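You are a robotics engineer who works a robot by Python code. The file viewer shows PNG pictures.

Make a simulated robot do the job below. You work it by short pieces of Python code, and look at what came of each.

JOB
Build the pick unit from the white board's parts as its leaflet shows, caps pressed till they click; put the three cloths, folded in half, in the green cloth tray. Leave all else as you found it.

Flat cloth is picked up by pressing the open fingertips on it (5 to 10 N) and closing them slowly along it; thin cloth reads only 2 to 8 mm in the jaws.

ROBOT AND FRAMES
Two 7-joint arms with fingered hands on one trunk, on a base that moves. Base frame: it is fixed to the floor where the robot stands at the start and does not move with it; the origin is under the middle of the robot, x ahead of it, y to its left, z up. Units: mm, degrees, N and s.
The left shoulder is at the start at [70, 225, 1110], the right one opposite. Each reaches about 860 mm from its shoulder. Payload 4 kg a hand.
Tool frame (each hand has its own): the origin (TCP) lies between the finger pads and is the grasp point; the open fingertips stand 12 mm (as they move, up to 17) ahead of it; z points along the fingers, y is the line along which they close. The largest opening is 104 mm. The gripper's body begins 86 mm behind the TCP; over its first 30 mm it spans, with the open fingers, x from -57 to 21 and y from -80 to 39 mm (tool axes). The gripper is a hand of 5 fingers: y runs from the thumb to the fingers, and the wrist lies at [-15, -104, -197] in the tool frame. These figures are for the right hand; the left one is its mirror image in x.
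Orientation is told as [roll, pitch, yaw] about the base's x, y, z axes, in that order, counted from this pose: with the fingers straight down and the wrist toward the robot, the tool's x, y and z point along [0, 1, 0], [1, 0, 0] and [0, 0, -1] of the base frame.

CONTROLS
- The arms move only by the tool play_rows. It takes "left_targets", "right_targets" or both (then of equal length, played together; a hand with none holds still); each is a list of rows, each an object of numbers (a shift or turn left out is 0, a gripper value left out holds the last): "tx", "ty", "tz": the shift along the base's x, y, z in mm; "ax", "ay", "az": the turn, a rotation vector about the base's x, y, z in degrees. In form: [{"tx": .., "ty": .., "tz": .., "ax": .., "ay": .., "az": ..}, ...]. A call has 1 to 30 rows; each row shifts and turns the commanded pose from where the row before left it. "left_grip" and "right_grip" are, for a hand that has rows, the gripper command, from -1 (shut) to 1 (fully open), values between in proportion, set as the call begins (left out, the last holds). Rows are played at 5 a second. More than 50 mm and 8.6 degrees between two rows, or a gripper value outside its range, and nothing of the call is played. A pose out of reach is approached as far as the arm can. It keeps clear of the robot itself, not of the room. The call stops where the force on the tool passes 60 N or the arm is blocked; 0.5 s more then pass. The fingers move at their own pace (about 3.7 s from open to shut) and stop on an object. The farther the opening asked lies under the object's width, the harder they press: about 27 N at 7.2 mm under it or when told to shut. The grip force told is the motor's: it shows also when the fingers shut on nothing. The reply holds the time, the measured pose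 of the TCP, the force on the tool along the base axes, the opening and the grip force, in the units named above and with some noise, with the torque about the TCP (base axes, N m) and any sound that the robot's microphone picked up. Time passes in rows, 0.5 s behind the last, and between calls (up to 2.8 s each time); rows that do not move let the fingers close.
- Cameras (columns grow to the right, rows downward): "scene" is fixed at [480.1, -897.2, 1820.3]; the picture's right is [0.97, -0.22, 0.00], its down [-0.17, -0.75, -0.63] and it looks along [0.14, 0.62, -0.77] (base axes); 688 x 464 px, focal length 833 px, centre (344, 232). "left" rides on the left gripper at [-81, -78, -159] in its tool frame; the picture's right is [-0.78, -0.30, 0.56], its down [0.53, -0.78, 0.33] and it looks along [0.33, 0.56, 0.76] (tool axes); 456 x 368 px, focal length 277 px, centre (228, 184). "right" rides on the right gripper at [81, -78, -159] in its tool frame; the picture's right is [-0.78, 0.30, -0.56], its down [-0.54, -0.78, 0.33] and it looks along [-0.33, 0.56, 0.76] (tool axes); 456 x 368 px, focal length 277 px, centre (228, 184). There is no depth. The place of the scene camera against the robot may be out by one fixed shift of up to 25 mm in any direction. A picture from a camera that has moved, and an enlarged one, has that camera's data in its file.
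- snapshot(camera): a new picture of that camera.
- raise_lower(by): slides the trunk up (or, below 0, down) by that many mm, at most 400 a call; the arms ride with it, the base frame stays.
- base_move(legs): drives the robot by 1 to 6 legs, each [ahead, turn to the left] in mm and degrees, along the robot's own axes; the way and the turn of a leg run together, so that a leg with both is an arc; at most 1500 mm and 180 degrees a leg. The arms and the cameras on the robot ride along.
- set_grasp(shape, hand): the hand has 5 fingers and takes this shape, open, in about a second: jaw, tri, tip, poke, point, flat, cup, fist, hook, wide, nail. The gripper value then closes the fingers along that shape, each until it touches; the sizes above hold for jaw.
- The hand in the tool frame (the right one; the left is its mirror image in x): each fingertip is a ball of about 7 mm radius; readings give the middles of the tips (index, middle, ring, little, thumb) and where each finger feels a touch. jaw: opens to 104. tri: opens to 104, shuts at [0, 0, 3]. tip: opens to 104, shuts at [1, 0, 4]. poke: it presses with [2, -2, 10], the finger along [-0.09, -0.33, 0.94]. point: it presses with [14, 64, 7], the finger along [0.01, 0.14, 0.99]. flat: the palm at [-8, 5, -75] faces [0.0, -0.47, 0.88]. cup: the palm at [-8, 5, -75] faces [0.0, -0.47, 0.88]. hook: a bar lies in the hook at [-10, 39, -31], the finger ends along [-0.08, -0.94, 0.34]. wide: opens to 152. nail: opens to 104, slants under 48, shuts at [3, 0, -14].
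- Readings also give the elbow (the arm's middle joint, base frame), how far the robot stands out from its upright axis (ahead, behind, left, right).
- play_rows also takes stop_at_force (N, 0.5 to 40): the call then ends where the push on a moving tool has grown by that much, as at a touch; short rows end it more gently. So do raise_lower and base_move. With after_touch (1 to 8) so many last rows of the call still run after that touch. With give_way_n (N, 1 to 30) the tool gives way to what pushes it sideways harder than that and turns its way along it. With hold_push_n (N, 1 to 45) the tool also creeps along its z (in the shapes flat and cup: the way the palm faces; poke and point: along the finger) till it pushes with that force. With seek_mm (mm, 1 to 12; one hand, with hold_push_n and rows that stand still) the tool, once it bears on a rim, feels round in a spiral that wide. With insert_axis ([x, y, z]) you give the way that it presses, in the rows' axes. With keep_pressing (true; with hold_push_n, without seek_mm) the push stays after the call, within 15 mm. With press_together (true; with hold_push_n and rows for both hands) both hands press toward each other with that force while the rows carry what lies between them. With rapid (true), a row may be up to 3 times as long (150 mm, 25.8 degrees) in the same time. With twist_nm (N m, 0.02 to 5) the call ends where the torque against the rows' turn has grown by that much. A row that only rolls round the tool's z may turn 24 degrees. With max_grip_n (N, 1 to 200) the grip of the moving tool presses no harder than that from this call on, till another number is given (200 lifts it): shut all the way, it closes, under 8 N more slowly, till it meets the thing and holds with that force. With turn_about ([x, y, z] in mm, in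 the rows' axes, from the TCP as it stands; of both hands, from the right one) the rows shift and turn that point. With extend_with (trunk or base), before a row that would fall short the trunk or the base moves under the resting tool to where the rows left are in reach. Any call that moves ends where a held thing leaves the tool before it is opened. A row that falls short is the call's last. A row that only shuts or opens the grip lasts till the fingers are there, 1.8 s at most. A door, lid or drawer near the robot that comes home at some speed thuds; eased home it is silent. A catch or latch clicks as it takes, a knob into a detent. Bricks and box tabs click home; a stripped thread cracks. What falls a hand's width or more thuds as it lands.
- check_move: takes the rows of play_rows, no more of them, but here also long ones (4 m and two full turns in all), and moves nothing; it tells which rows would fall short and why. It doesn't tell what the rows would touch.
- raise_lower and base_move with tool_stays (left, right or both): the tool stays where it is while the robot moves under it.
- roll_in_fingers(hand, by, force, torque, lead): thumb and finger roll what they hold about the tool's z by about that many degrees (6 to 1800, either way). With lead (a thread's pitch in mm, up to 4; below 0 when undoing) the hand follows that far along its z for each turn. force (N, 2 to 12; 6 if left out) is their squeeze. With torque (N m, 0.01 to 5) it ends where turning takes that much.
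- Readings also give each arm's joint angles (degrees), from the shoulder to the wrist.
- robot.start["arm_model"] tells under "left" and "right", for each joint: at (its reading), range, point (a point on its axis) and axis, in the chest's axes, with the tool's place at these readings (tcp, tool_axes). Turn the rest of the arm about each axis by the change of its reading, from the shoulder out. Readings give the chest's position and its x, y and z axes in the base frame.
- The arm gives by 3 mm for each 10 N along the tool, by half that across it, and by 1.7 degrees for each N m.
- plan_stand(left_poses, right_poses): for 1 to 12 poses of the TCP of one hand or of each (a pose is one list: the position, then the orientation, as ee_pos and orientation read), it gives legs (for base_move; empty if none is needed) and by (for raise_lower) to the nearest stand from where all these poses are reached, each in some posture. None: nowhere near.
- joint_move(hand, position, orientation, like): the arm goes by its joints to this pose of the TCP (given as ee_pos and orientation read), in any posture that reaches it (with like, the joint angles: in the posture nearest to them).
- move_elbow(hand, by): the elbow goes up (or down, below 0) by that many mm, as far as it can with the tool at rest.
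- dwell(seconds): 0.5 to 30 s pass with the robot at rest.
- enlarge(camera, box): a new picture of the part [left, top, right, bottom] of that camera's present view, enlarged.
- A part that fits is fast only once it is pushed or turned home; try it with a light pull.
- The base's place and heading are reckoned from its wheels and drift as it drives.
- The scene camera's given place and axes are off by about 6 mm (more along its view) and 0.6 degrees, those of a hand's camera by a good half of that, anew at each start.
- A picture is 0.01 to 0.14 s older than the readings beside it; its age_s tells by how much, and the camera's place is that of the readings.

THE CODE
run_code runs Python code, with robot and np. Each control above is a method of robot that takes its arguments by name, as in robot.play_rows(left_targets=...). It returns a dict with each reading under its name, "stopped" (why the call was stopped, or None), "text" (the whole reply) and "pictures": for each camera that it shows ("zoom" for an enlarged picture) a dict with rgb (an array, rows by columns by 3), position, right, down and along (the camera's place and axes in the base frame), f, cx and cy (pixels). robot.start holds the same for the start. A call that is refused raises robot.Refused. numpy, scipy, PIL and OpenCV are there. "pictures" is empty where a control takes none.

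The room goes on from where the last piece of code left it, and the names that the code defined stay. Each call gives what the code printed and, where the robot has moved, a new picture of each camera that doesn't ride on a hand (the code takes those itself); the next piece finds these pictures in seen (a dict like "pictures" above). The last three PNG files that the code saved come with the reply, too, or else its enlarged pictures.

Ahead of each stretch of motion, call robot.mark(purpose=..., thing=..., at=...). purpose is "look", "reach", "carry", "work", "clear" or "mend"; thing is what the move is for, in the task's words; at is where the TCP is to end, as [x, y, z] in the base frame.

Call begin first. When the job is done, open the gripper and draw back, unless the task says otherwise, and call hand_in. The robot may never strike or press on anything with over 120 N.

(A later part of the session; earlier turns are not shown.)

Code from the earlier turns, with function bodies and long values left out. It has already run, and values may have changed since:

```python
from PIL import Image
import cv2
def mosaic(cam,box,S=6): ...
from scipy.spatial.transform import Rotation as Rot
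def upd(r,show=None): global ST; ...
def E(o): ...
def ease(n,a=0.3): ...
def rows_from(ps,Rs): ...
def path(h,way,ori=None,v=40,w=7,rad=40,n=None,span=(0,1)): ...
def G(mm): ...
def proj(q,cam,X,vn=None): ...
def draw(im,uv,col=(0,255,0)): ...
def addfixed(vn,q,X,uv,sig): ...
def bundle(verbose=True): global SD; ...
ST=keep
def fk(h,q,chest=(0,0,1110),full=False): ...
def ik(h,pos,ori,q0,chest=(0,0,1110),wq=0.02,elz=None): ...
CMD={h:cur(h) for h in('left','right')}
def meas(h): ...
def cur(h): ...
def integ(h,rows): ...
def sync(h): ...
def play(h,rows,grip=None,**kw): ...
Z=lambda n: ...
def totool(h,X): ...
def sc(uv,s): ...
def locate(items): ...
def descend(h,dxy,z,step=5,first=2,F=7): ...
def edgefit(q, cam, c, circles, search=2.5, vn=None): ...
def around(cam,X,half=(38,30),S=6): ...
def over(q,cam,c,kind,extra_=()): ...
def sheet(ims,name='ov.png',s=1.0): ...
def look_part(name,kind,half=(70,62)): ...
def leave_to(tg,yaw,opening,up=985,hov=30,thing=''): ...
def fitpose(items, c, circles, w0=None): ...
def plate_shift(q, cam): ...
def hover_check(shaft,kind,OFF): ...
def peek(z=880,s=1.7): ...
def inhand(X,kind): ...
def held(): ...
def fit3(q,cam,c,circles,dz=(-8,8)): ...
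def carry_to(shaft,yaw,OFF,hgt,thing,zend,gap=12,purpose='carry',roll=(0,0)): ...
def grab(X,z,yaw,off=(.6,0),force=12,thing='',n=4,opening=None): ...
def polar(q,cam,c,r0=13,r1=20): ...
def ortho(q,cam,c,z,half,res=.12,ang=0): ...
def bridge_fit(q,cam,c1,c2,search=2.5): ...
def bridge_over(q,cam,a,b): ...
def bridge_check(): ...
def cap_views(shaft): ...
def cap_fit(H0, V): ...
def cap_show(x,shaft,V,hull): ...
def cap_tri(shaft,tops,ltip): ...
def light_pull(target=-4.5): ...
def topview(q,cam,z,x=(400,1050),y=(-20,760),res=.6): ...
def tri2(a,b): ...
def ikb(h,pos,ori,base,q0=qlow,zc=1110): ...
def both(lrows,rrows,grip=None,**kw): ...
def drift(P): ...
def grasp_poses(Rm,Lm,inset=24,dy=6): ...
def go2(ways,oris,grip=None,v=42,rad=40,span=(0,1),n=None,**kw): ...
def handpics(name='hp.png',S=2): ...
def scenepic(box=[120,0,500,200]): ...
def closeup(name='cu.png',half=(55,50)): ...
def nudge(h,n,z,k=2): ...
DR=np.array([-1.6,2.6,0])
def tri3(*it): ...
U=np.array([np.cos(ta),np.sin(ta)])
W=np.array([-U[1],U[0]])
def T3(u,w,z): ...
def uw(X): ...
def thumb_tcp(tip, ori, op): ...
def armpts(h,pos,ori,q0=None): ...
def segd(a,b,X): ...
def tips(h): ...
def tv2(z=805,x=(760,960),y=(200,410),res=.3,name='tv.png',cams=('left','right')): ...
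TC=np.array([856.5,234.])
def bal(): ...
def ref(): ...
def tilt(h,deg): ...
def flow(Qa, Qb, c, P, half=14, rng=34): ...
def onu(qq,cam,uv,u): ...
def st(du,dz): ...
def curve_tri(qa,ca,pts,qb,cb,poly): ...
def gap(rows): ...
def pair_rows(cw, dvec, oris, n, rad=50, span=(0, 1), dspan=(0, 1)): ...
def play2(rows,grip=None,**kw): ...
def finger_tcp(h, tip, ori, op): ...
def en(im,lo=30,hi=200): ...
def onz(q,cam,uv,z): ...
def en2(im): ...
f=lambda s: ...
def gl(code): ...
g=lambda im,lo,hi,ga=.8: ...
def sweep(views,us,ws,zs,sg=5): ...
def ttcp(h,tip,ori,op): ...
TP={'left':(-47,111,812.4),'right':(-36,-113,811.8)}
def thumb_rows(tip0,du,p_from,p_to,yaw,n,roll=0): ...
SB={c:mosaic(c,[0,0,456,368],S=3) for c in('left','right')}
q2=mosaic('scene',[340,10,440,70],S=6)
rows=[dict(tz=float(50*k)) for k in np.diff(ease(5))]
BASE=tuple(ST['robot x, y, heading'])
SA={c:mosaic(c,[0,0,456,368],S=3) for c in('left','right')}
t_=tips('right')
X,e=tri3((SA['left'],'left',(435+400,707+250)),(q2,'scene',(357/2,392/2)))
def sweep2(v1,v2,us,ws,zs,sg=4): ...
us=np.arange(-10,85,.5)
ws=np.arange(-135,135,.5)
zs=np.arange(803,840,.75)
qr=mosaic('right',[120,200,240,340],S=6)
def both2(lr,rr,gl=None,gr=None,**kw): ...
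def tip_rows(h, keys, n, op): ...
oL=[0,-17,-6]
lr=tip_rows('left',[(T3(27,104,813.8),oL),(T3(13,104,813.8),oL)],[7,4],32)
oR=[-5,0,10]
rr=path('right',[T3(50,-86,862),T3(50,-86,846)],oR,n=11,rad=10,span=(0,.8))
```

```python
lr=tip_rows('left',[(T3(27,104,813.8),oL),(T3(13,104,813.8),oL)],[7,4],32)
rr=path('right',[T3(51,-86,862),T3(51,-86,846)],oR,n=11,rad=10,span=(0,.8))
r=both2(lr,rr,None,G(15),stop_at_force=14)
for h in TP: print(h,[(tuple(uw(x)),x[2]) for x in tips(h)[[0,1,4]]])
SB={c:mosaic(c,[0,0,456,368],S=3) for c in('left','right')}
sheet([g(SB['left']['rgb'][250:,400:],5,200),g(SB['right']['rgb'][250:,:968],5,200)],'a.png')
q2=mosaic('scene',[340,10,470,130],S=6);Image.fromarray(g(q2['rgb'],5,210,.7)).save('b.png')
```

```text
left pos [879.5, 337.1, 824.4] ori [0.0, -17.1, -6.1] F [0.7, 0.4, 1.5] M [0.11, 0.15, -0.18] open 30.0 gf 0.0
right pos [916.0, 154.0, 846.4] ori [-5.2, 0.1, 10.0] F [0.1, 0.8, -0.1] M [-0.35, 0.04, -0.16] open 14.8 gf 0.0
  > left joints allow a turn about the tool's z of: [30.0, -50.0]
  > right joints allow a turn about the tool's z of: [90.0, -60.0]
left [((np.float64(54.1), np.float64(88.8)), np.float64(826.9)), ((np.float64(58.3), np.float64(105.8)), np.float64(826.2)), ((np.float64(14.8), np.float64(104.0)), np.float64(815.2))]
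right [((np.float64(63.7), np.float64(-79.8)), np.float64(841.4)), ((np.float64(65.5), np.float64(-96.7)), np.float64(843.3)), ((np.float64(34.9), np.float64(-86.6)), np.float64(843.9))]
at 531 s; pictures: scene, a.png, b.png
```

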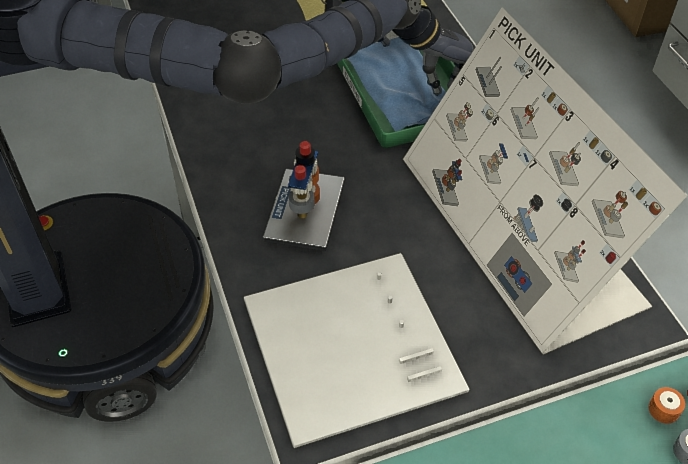

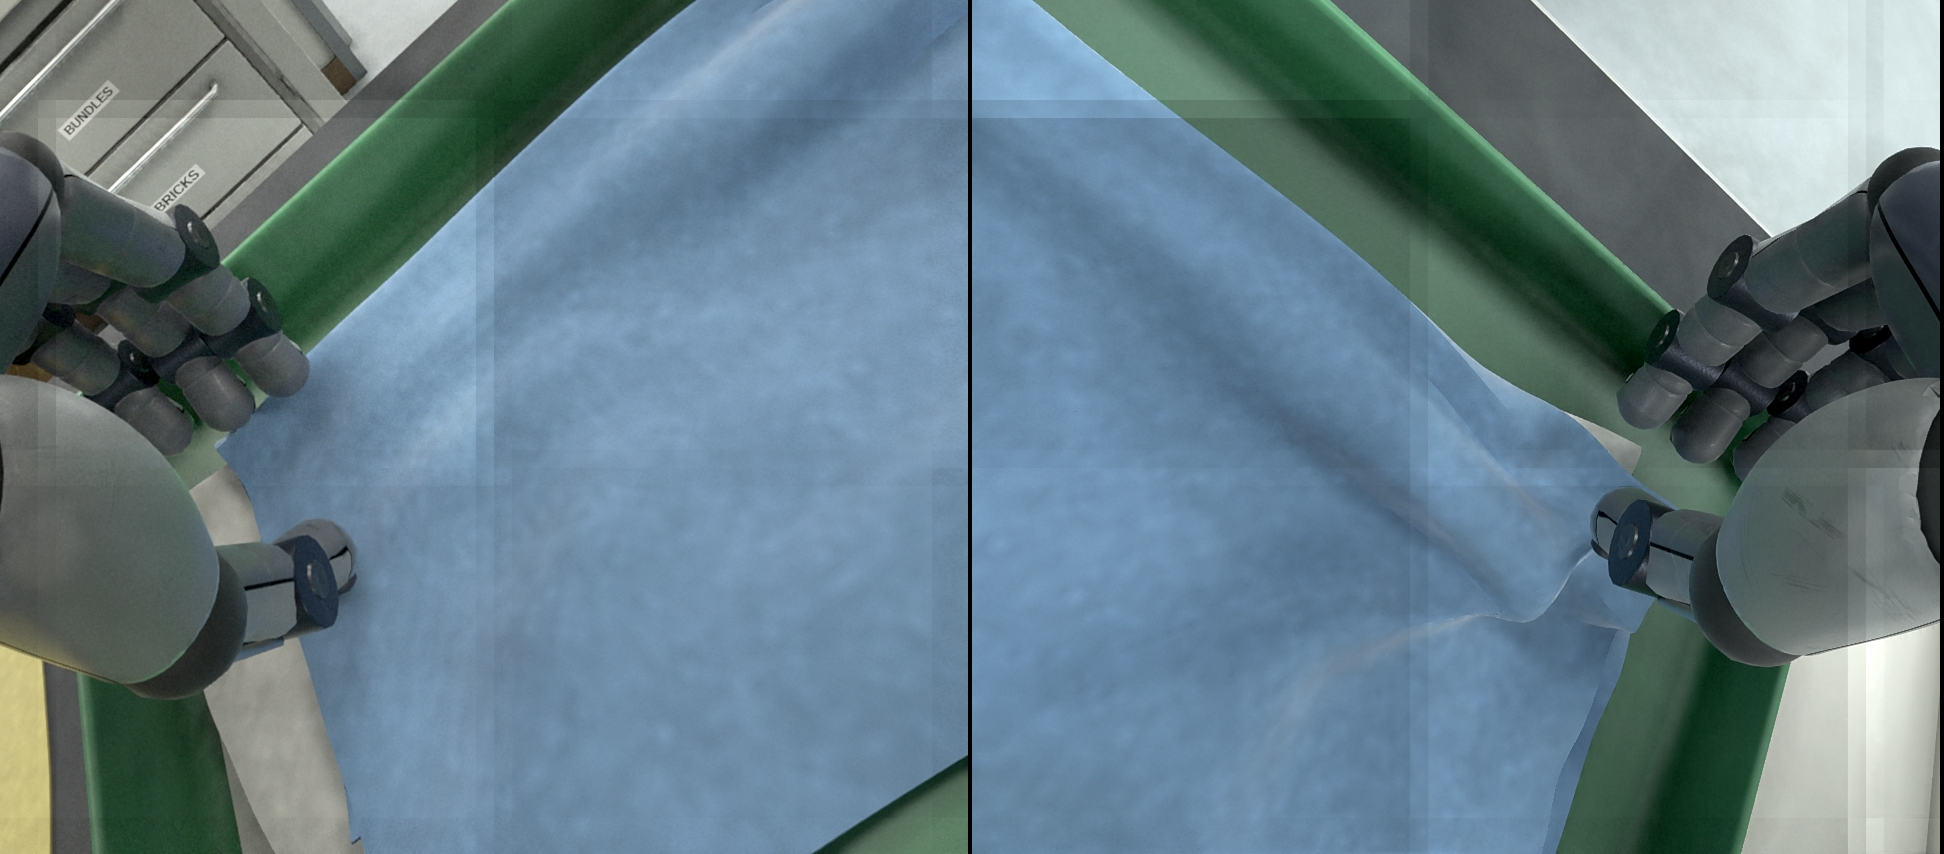

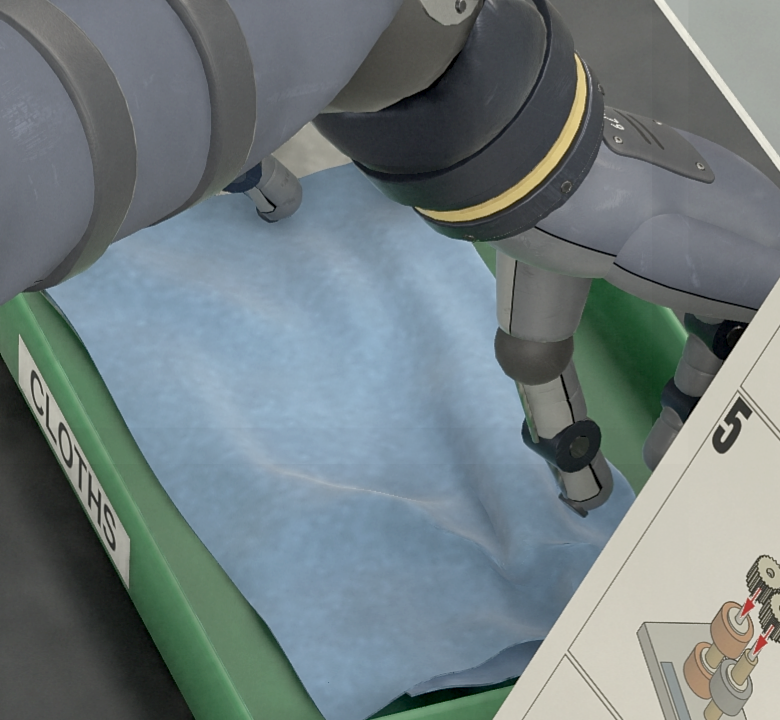

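```python
for z in (820,825): print('L',z,[tuple(uw(onz(SB['left'],'left',(a+400,b+250),z))) for a,b in [(217,443),(262,403),(312,352),(450,228)]])
print('white fold L',[tuple(uw(onz(SB['left'],'left',(a+400,b+250),z))) for a,b in [(205,478)] for z in (812,818)])
for z in (822,827): print('R',z,[tuple(uw(onz(SB['right'],'right',(a-972,b+250),z))) for a,b in [(1400,292),(1480,365),(1565,412),(1620,465),(1670,500)]])
X,e=tri3((SB['right'],'right',(1641-972,447+250)),(qr,'right',(488,323)));print('white fold R',X,e,uw(X))
X,e=tri3((SB['right'],'right',(1510-972,412+250)),(qr,'right',(243,236)));print('kink',X,e,uw(X))
X,e=tri3((SB['right'],'right',(1635-972,632+250)),(qr,'right',(517,667)));print('notch',X,e,uw(X))
print('rim',[tuple(uw(onz(SB['right'],'right',(a-972,b+250),832))) for a,b in [(1400,62),(1600,243)]],[tuple(uw(onz(SB['left'],'left',(a+400,b+250),832))) for a,b in [(400,100),(250,236)]])
```

```text
L 820 [(np.float64(59.4), np.float64(118.2)), (np.float64(59.7), np.float64(102.3)), (np.float64(61.9), np.float64(84.4)), (np.float64(62.9), np.float64(38.6))]
L 825 [(np.float64(53.3), np.float64(115.4)), (np.float64(53.6), np.float64(100.2)), (np.float64(55.7), np.float64(83.0)), (np.float64(56.7), np.float64(38.9))]
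white fold L [(np.float64(61.4), np.float64(129.2)), (np.float64(54.5), np.float64(125.7))]
R 822 [(np.float64(58.9), np.float64(-21.0)), (np.float64(56.3), np.float64(-46.2)), (np.float64(60.1), np.float64(-71.7)), (np.float64(57.6), np.float64(-92.5)), (np.float64(58.3), np.float64(-111.0))]
R 827 [(np.float64(56.2), np.float64(-20.2)), (np.float64(53.7), np.float64(-44.7)), (np.float64(57.5), np.float64(-69.5)), (np.float64(55.0), np.float64(-89.7)), (np.float64(55.7), np.float64(-107.6))]
white fold R [943. 136. 806.] [1.4, 1.4] [  75.2 -106.9]
kink [910. 183. 829.] [0.8, 0.8] [ 47.6 -56.6]
notch [899. 111. 807.] [0.5, 0.5] [  28.7 -126.9]
rim [(np.float64(101.9), np.float64(11.7)), (np.float64(100.9), np.float64(-54.3))] [(np.float64(104.3), np.float64(24.5)), (np.float64(104.9), np.float64(80.4))]
at 531 s; pictures: none, as the robot has not moved
```

```python
CMD['left']=meas('left');CMD['right']=meas('right')
oL=[0,-1,-6];oR=[0,3,9]
pl=finger_tcp('left',T3(66.5,97.5,819.5),oL,32);pr=finger_tcp('right',T3(67,-89,820.3),oR,15)
p0=cur('left')[0]
lr=path('left',[p0+[0,0,11],pl+[0,0,14],pl],oL,n=9,rad=5,span=(0.05,.7))
rr=path('right',[pr+[0,0,15],pr],oR,n=9,rad=5,span=(0,.6))
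print(robot.check_move(left_targets=lr,right_targets=rr)['text'])
r=both(lr+Z(1),rr+Z(1),stop_at_force=7)
for h in TP: print(h,[(tuple(uw(x)),x[2]) for x in tips(h)[[0,1,4]]])
c0=[mosaic(h,[120,130,340,330],S=4)['rgb'] for h in ('left','right')]
sheet([g(i,0,190) for i in c0],'a.png')
q2=mosaic('scene',[340,10,470,130],S=6);Image.fromarray(g(q2['rgb'],5,210,.7)).save('b.png')
```

```text
every row is in reach
left fingertips at the last pose, as now bent (base frame): [[910.0, 330.0, 819.0], [912.0, 347.0, 819.0], [914.0, 362.0, 823.0], [918.0, 378.0, 835.0], [867.0, 340.0, 819.0]]
right fingertips at the last pose, as now bent (base frame): [[931.0, 161.0, 821.0], [934.0, 144.0, 821.0], [938.0, 128.0, 824.0], [943.0, 113.0, 836.0], [904.0, 151.0, 823.0]]
left pos [887.5, 337.7, 822.7] ori [0.1, -1.0, -6.2] F [1.5, -1.2, 1.3] M [0.16, 0.36, 0.13] open 31.5 gf 0.2
right pos [918.5, 153.4, 826.1] ori [0.0, 2.6, 8.8] F [-1.0, 0.9, 4.9] M [-0.34, 0.1, -0.15] open 14.4 gf 0.1
  > right_touch: [-, [-11.9, 39.7, -11.8], -, -, -]
  > left joints allow a turn about the tool's z of: [40.0, -30.0]
  > right joints allow a turn about the tool's z of: [80.0, -50.0]
left [((np.float64(63.5), np.float64(88.3)), np.float64(818.7)), ((np.float64(65.9), np.float64(105.6)), np.float64(818.3)), ((np.float64(20.1), np.float64(104.5)), np.float64(819.4))]
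right [((np.float64(66.1), np.float64(-80.5)), np.float64(821.0)), ((np.float64(66.1), np.float64(-97.8)), np.float64(822.7)), ((np.float64(37.3), np.float64(-86.9)), np.float64(824.3))]
at 533 s; pictures: scene, a.png, b.png
```

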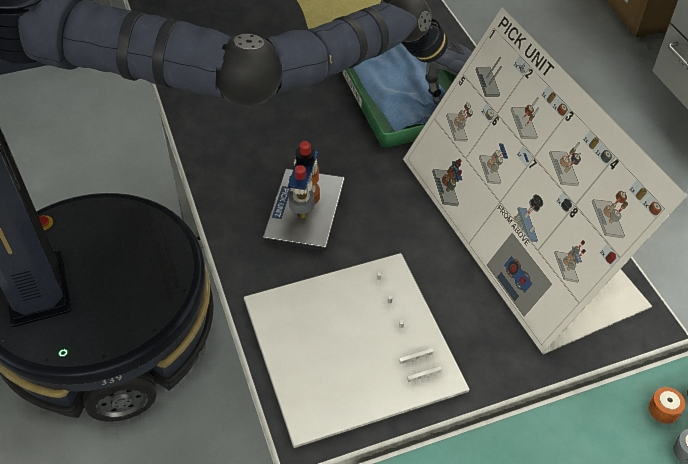

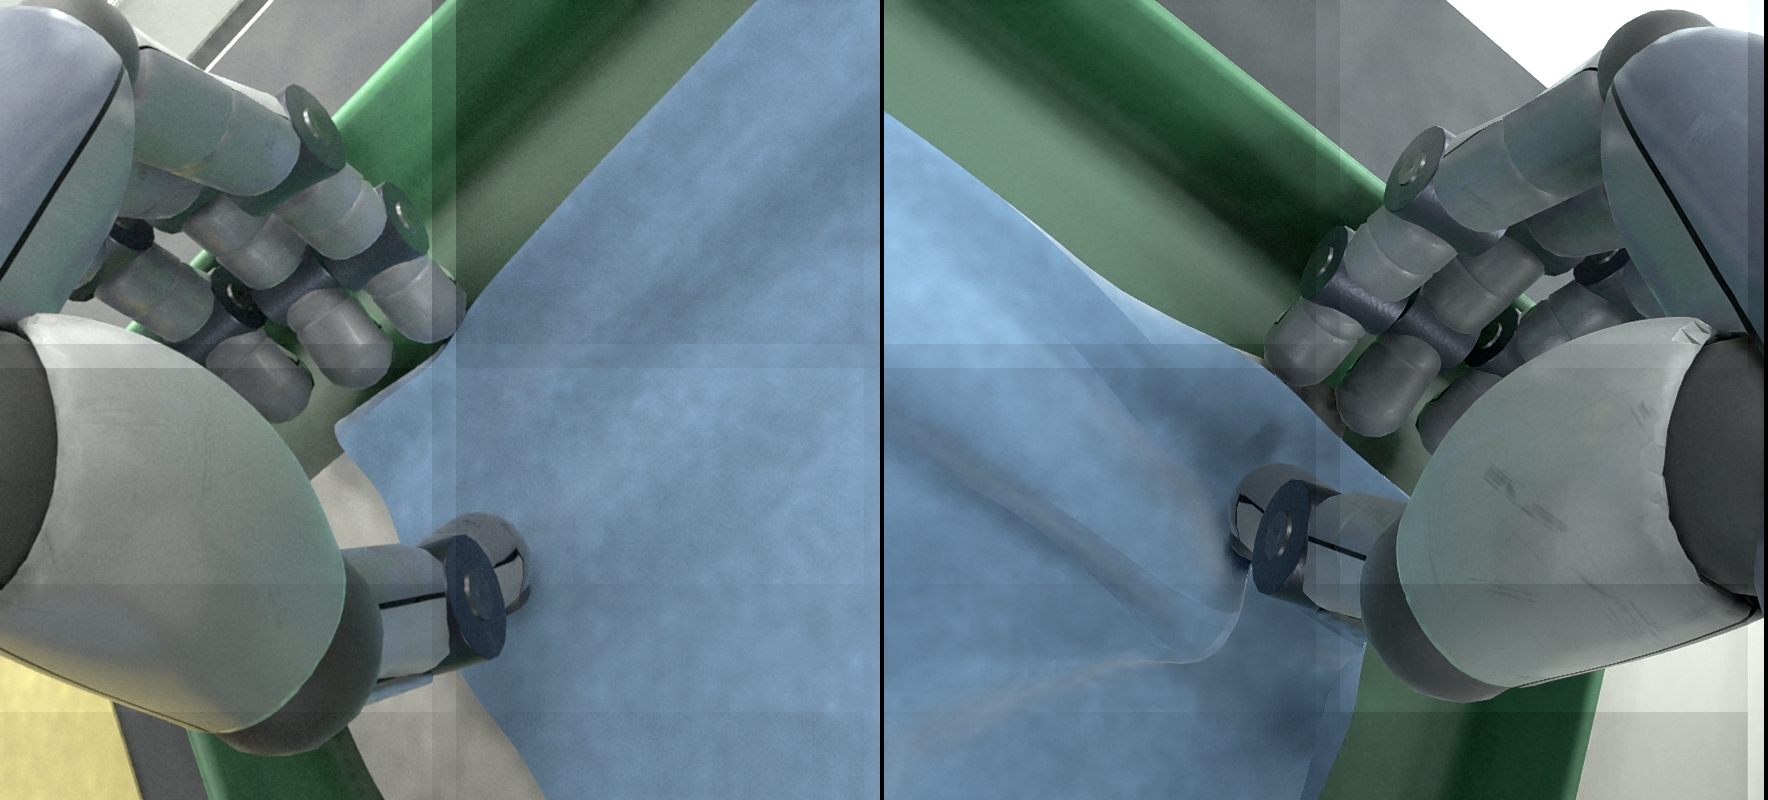

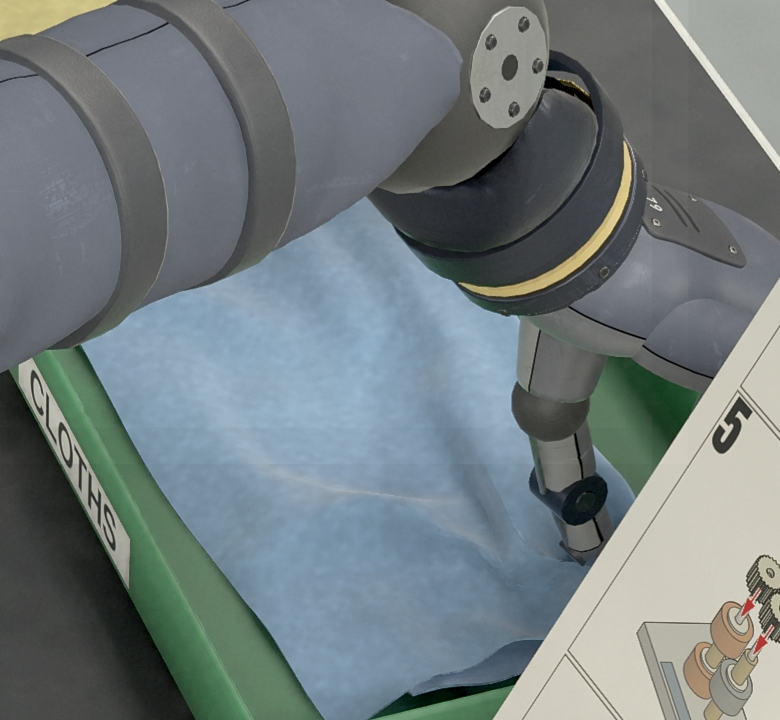

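```python
lr=[dict(tz=-.8),dict(tz=-.7)]+[dict(tx=float(U[0]*1.0),ty=float(U[1]*1.0)) for _ in range(4)]+Z(2)
rr=[dict(tx=float(-U[0]*1.5),ty=float(-U[1]*1.5))]*2+Z(6)
r=both(lr,rr,-1,max_grip_n=16)
c0=[mosaic(h,[120,130,340,330],S=4)['rgb'] for h in ('left','right')]
sheet([g(i,0,190) for i in c0],'b.png')
rows=[dict(tz=float(22*k),tx=float(-U[0]*4*k),ty=float(-U[1]*4*k)) for k in np.diff(ease(4))]
r=both(rows,rows)
c0=[mosaic(h,[120,130,340,330],S=4)['rgb'] for h in ('left','right')]
sheet([g(i,0,190) for i in c0],'a.png')
```

```text
left pos [892.1, 338.3, 821.4] ori [0.1, -1.0, -6.1] F [0.9, -1.5, 1.0] M [-0.01, 0.22, 0.1] open 0.0 gf 15.8
right pos [915.6, 152.7, 824.5] ori [0.0, 2.8, 8.8] F [-0.4, 1.4, 0.8] M [-0.03, -0.16, -0.12] open 0.0 gf 15.9
  > left_mean force: [1.15, -1.44, 0.96]
  > right_mean force: [-0.31, 1.64, 0.85]
  > left joints allow a turn about the tool's z of: [40.0, -20.0]
  > right joints allow a turn about the tool's z of: [80.0, -50.0]
left pos [888.9, 337.7, 842.9] ori [0.1, -1.0, -6.1] F [1.7, -1.1, -0.2] M [0.06, 0.16, 0.11] open 0.0 gf 4.9
right pos [911.5, 151.7, 847.1] ori [0.0, 2.8, 8.8] F [0.5, 1.3, 0.2] M [-0.23, 0.11, -0.13] open 0.0 gf 15.8
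  > left joints allow a turn about the tool's z of: [40.0, -30.0]
  > right joints allow a turn about the tool's z of: [90.0, -60.0]
at 540 s; pictures: scene, b.png, a.png
```

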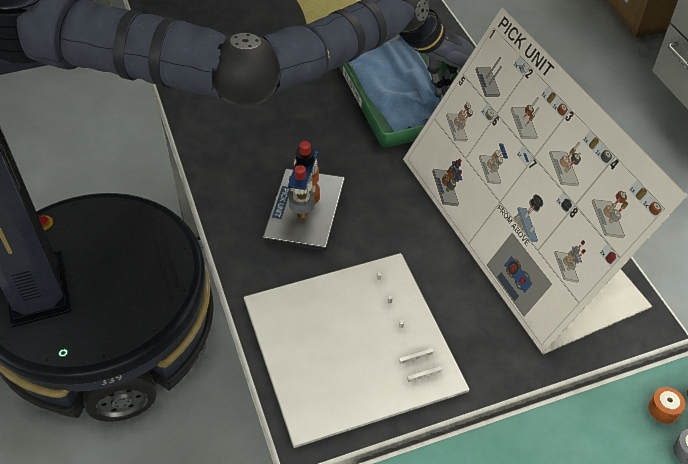

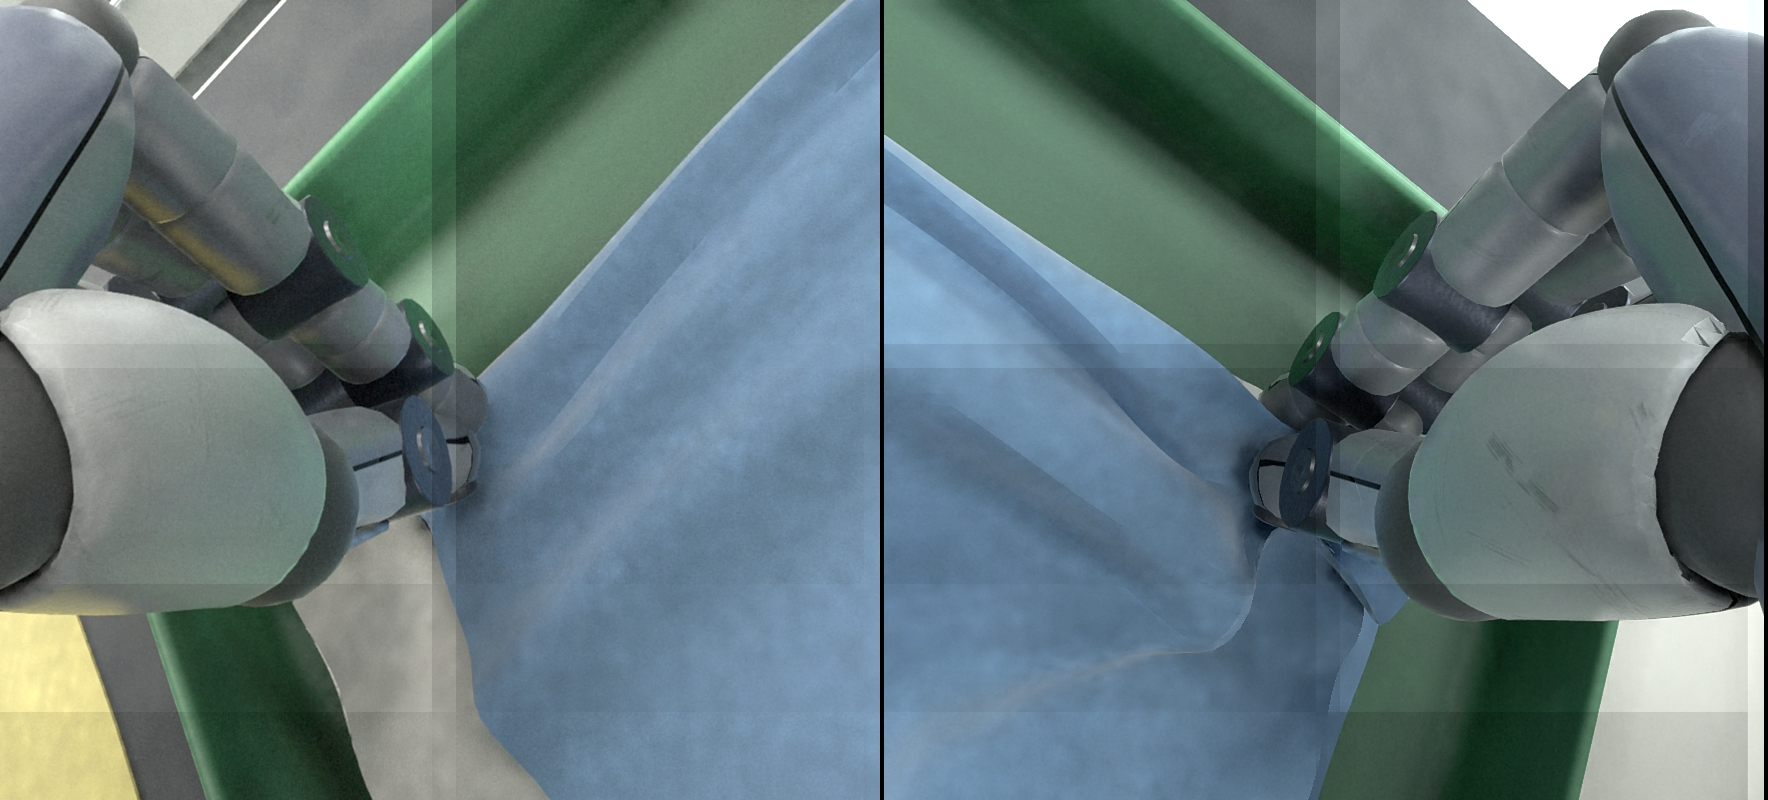

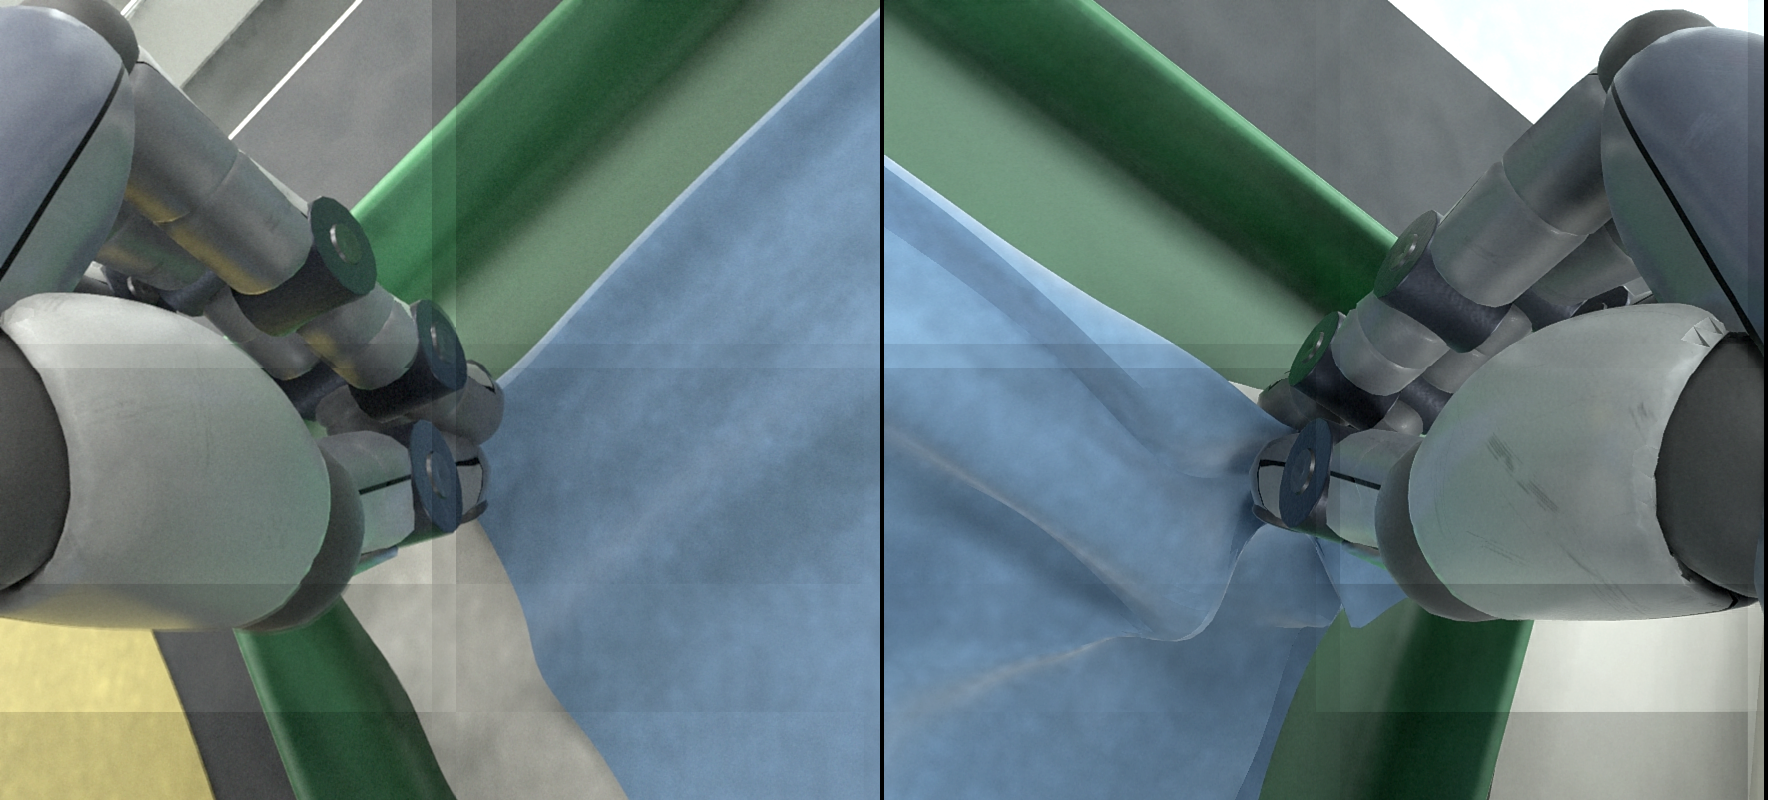

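```python
SA={c:mosaic(c,[0,0,456,368],S=3) for c in('left','right')}
sheet([g(SA['left']['rgb'][150:,400:],5,200),g(SA['right']['rgb'][150:,:968],5,200)],'a.png')
q2=mosaic('scene',[320,0,470,150],S=6);Image.fromarray(g(q2['rgb'],5,210,.7)).save('b.png')
```

```text
at 553 s; pictures: a.png, b.png
```

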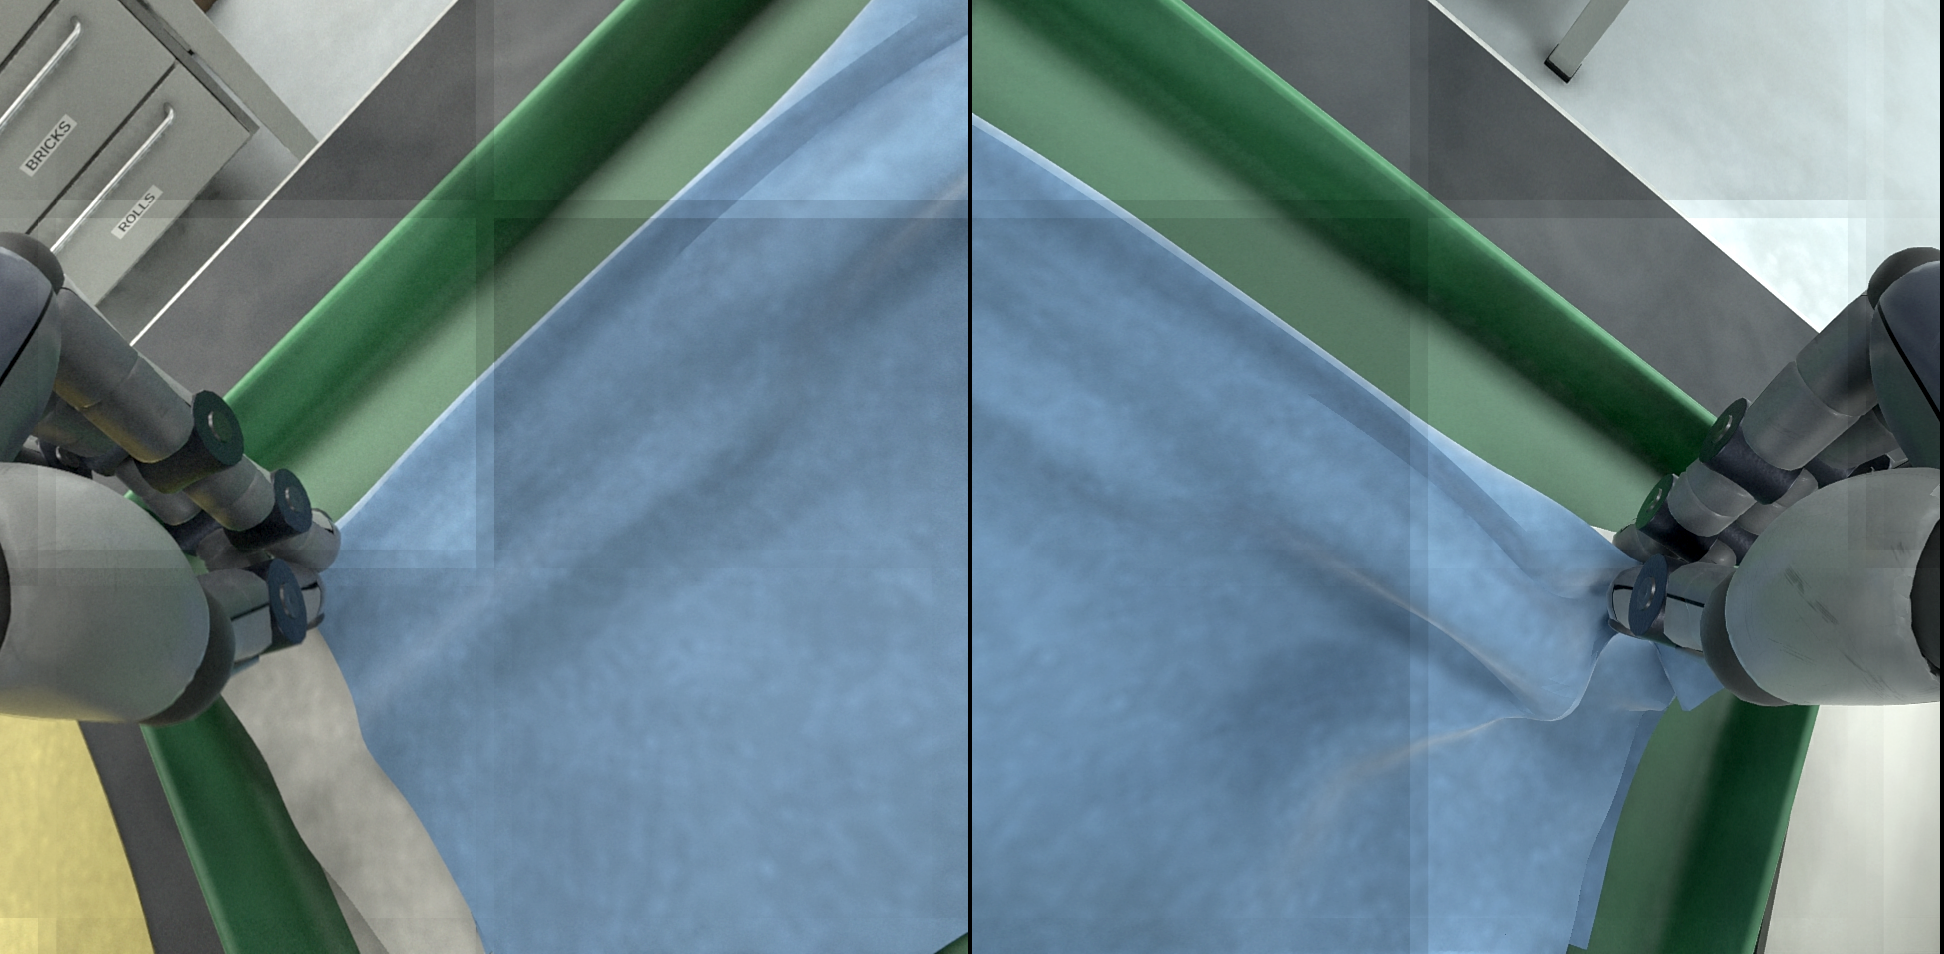

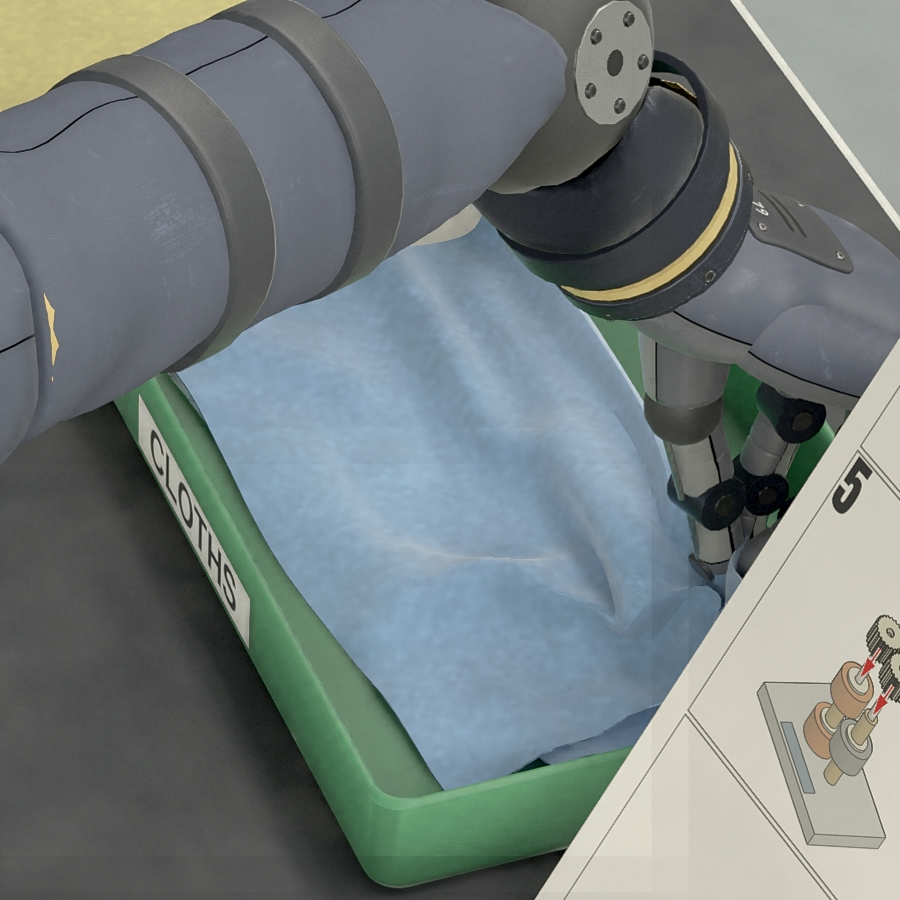

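```python
for h in TP: CMD[h]=meas(h)
rr=path('right',[T3(30,-82,872),T3(6,-69,895)],[0,-4,11],n=7,rad=20)
lr=path('left',[T3(40,95,852)],[0,0,-10],n=7)
print(robot.check_move(left_targets=lr,right_targets=rr)['text'].split('\n')[0])
r=both2(lr,rr,G(30),None)
SB={c:mosaic(c,[0,0,456,368],S=3) for c in('left','right')}
sheet([g(SB['left']['rgb'][150:,400:],5,200),g(SB['right']['rgb'][150:,:968],5,200)],'a.png')
q2=mosaic('scene',[320,0,470,150],S=6);Image.fromarray(g(q2['rgb'],5,210,.7)).save('b.png')
```

```text
every row is in reach
left pos [886.1, 332.6, 852.5] ori [-0.1, 0.0, -9.8] F [0.5, -0.4, 1.3] M [0.09, 0.35, -0.02] open 31.5 gf 0.1
right pos [869.9, 166.1, 894.9] ori [-0.1, -3.8, 11.4] F [0.0, 1.6, 1.6] M [-0.18, 0.2, -0.25] open 0.0 gf 15.2
  > left joints allow a turn about the tool's z of: [40.0, -30.0]
  > right joints allow a turn about the tool's z of: [130.0, -90.0]
at 557 s; pictures: scene, a.png, b.png
```

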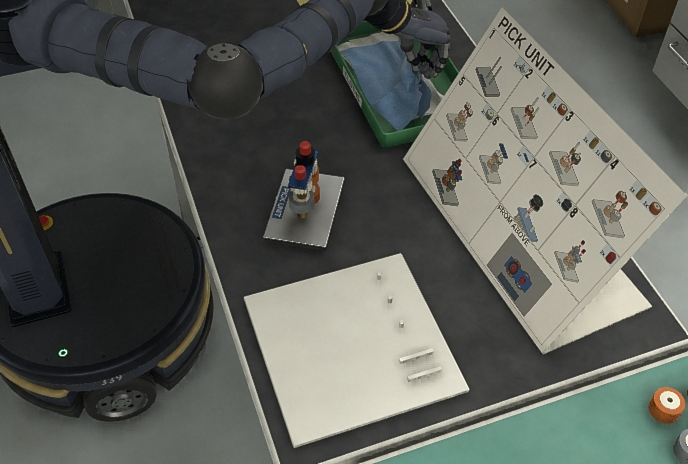

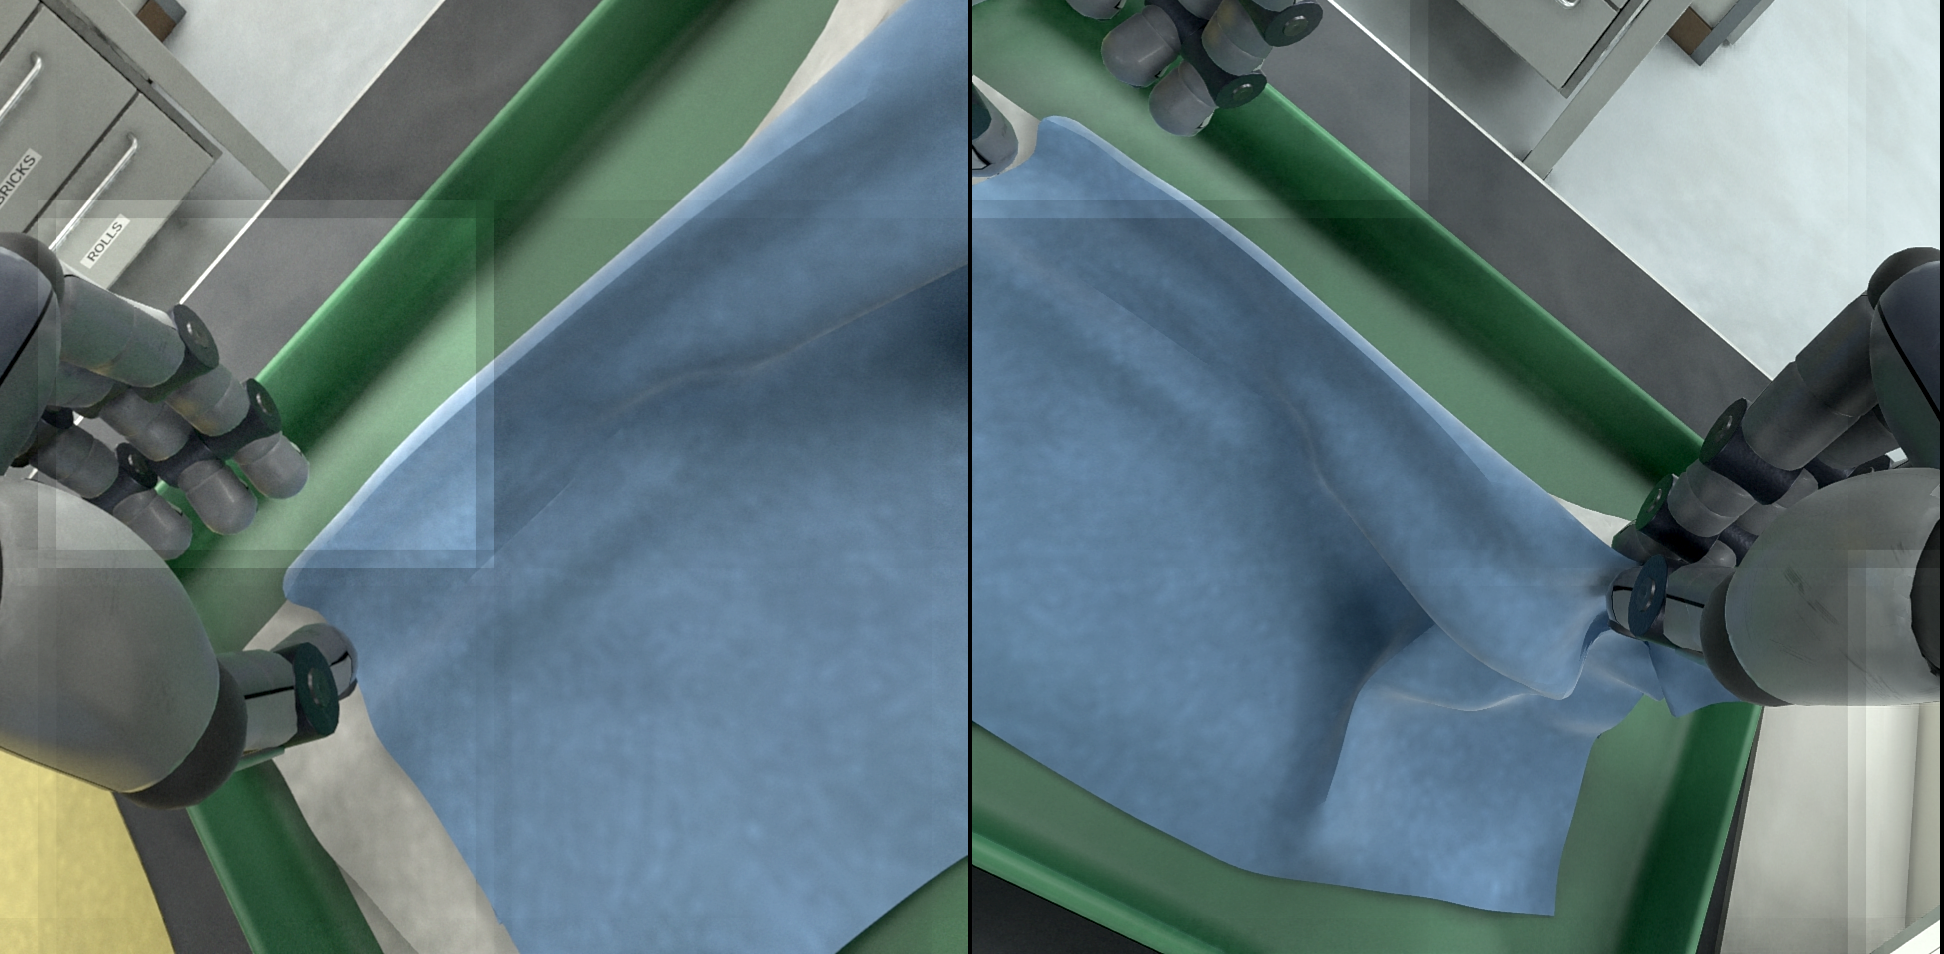

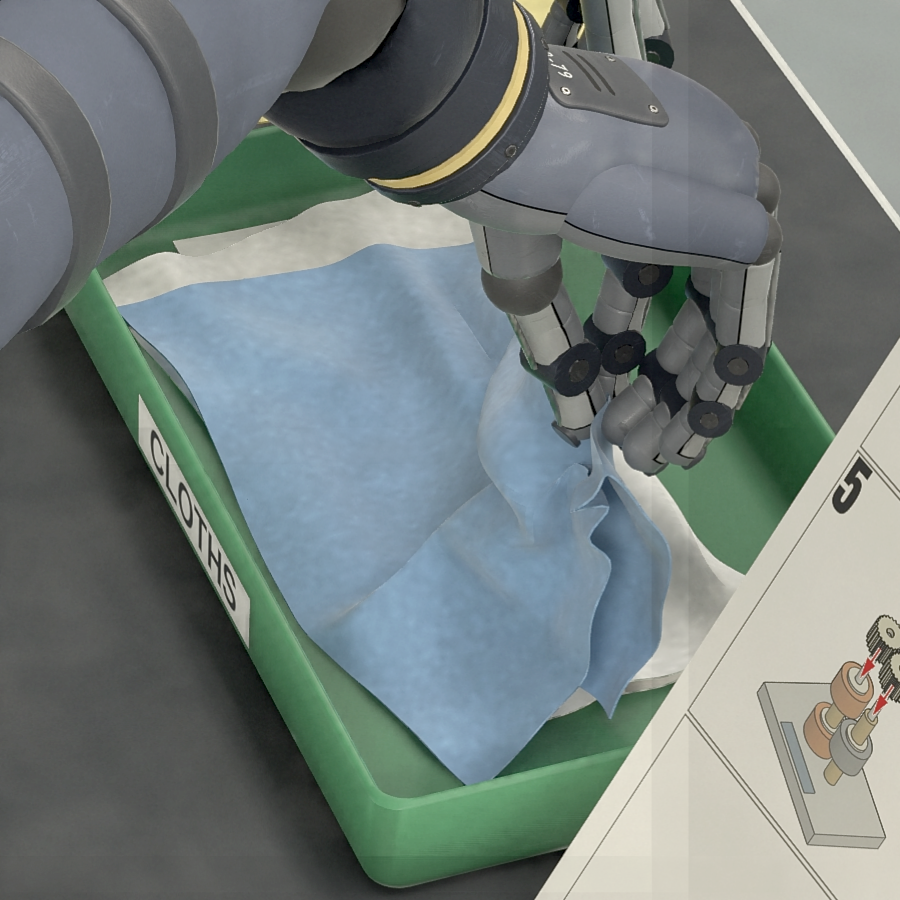

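```python
def curve3(qa,ca,pa,qb,cb,pb):
    pb=np.array(pb,float);s=np.linspace(0,len(pb)-1,400);dense=np.c_[np.interp(s,range(len(pb)),pb[:,0]),np.interp(s,range(len(pb)),pb[:,1])]
    for a in pa:
        best=min((tri3((qa,ca,a),(qb,cb,tuple(b)))[1][0],k) for k,b in enumerate(dense))
        X,e=tri3((qa,ca,a),(qb,cb,tuple(dense[best[1]])));print(uw(X),X[2],e)
pa=[(285+400,578+150),(330+400,525+150),(400+400,452+150),(470+400,382+150),(600+400,268+150),(750+400,143+150)]
pb=[(1043-972,119+150),(1062-972,116+150),(1100-972,138+150),(1150-972,175+150),(1220-972,218+150),(1300-972,283+150),(1400-972,367+150),(1550-972,494+150)]
curve3(SB['left'],'left',pa,SB['right'],'right',pb)
X,e=tri3((SB['left'],'left',(285+400,582+150)),(SB['right'],'right',(1046-972,119+150)));print(X,e,uw(X))
for z in (820,826): print(z,[tuple(uw(onz(SB['left'],'left',a,z))) for a in pa])
```

```text
[ 54.9 109.6] 823.0 [0.0, 0.0]
[54.8 90.5] 825.0 [0.0, 0.0]
[35.2 59.5] 858.0 [0.0, 0.0]
[37.  39.2] 854.0 [0.0, 0.0]
[22.6  8.6] 872.0 [0.0, 0.0]
[ 4.5 -9.5] 900.0 [0.0, 0.0]
[889. 343. 836.] [1.6, 1.6] [ 44.3 104.8]
820 [(np.float64(56.2), np.float64(110.3)), (np.float64(57.6), np.float64(91.3)), (np.float64(57.8), np.float64(64.2)), (np.float64(57.3), np.float64(38.6)), (np.float64(53.3), np.float64(-3.0)), (np.float64(47.8), np.float64(-45.3))]
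826 [(np.float64(52.7), np.float64(108.1)), (np.float64(54.0), np.float64(89.7)), (np.float64(54.2), np.float64(63.4)), (np.float64(53.7), np.float64(38.7)), (np.float64(49.8), np.float64(-1.6)), (np.float64(44.6), np.float64(-42.6))]
at 557 s; pictures: none, as the robot has not moved
```

```python
CMD['left']=meas('left')
oL=[0,0,-10]
pl=finger_tcp('left',T3(64,86,818.5),oL,31.5)
lr=path('left',[pl+[0,0,18],pl],oL,n=5,rad=8)
print(robot.check_move(left_targets=lr)['text'])
r=play('left',lr+Z(1),stop_at_force=7)
print([(tuple(uw(x)),x[2]) for x in tips('left')[[0,1,4]]])
c0=[mosaic('left',[120,130,340,330],S=4)['rgb'],mosaic('right',[0,20,180,220],S=4)['rgb']]
sheet([g(i,0,190) for i in c0],'a.png')
```

```text
every row is in reach
left fingertips at the last pose, as now bent (base frame): [[908.0, 319.0, 818.0], [911.0, 335.0, 819.0], [915.0, 352.0, 823.0], [918.0, 367.0, 835.0], [864.0, 332.0, 820.0]]
left pos [887.4, 328.2, 821.6] ori [-0.1, 0.0, -9.7] F [1.5, -1.4, 0.9] M [0.25, 0.4, 0.01] open 31.5 gf 0.1
  > left joints allow a turn about the tool's z of: [30.0, -20.0]
[((np.float64(60.1), np.float64(78.3)), np.float64(817.7)), ((np.float64(65.7), np.float64(94.6)), np.float64(817.3)), ((np.float64(19.7), np.float64(96.5)), np.float64(819.0))]
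at 559 s; pictures: scene, a.png
```

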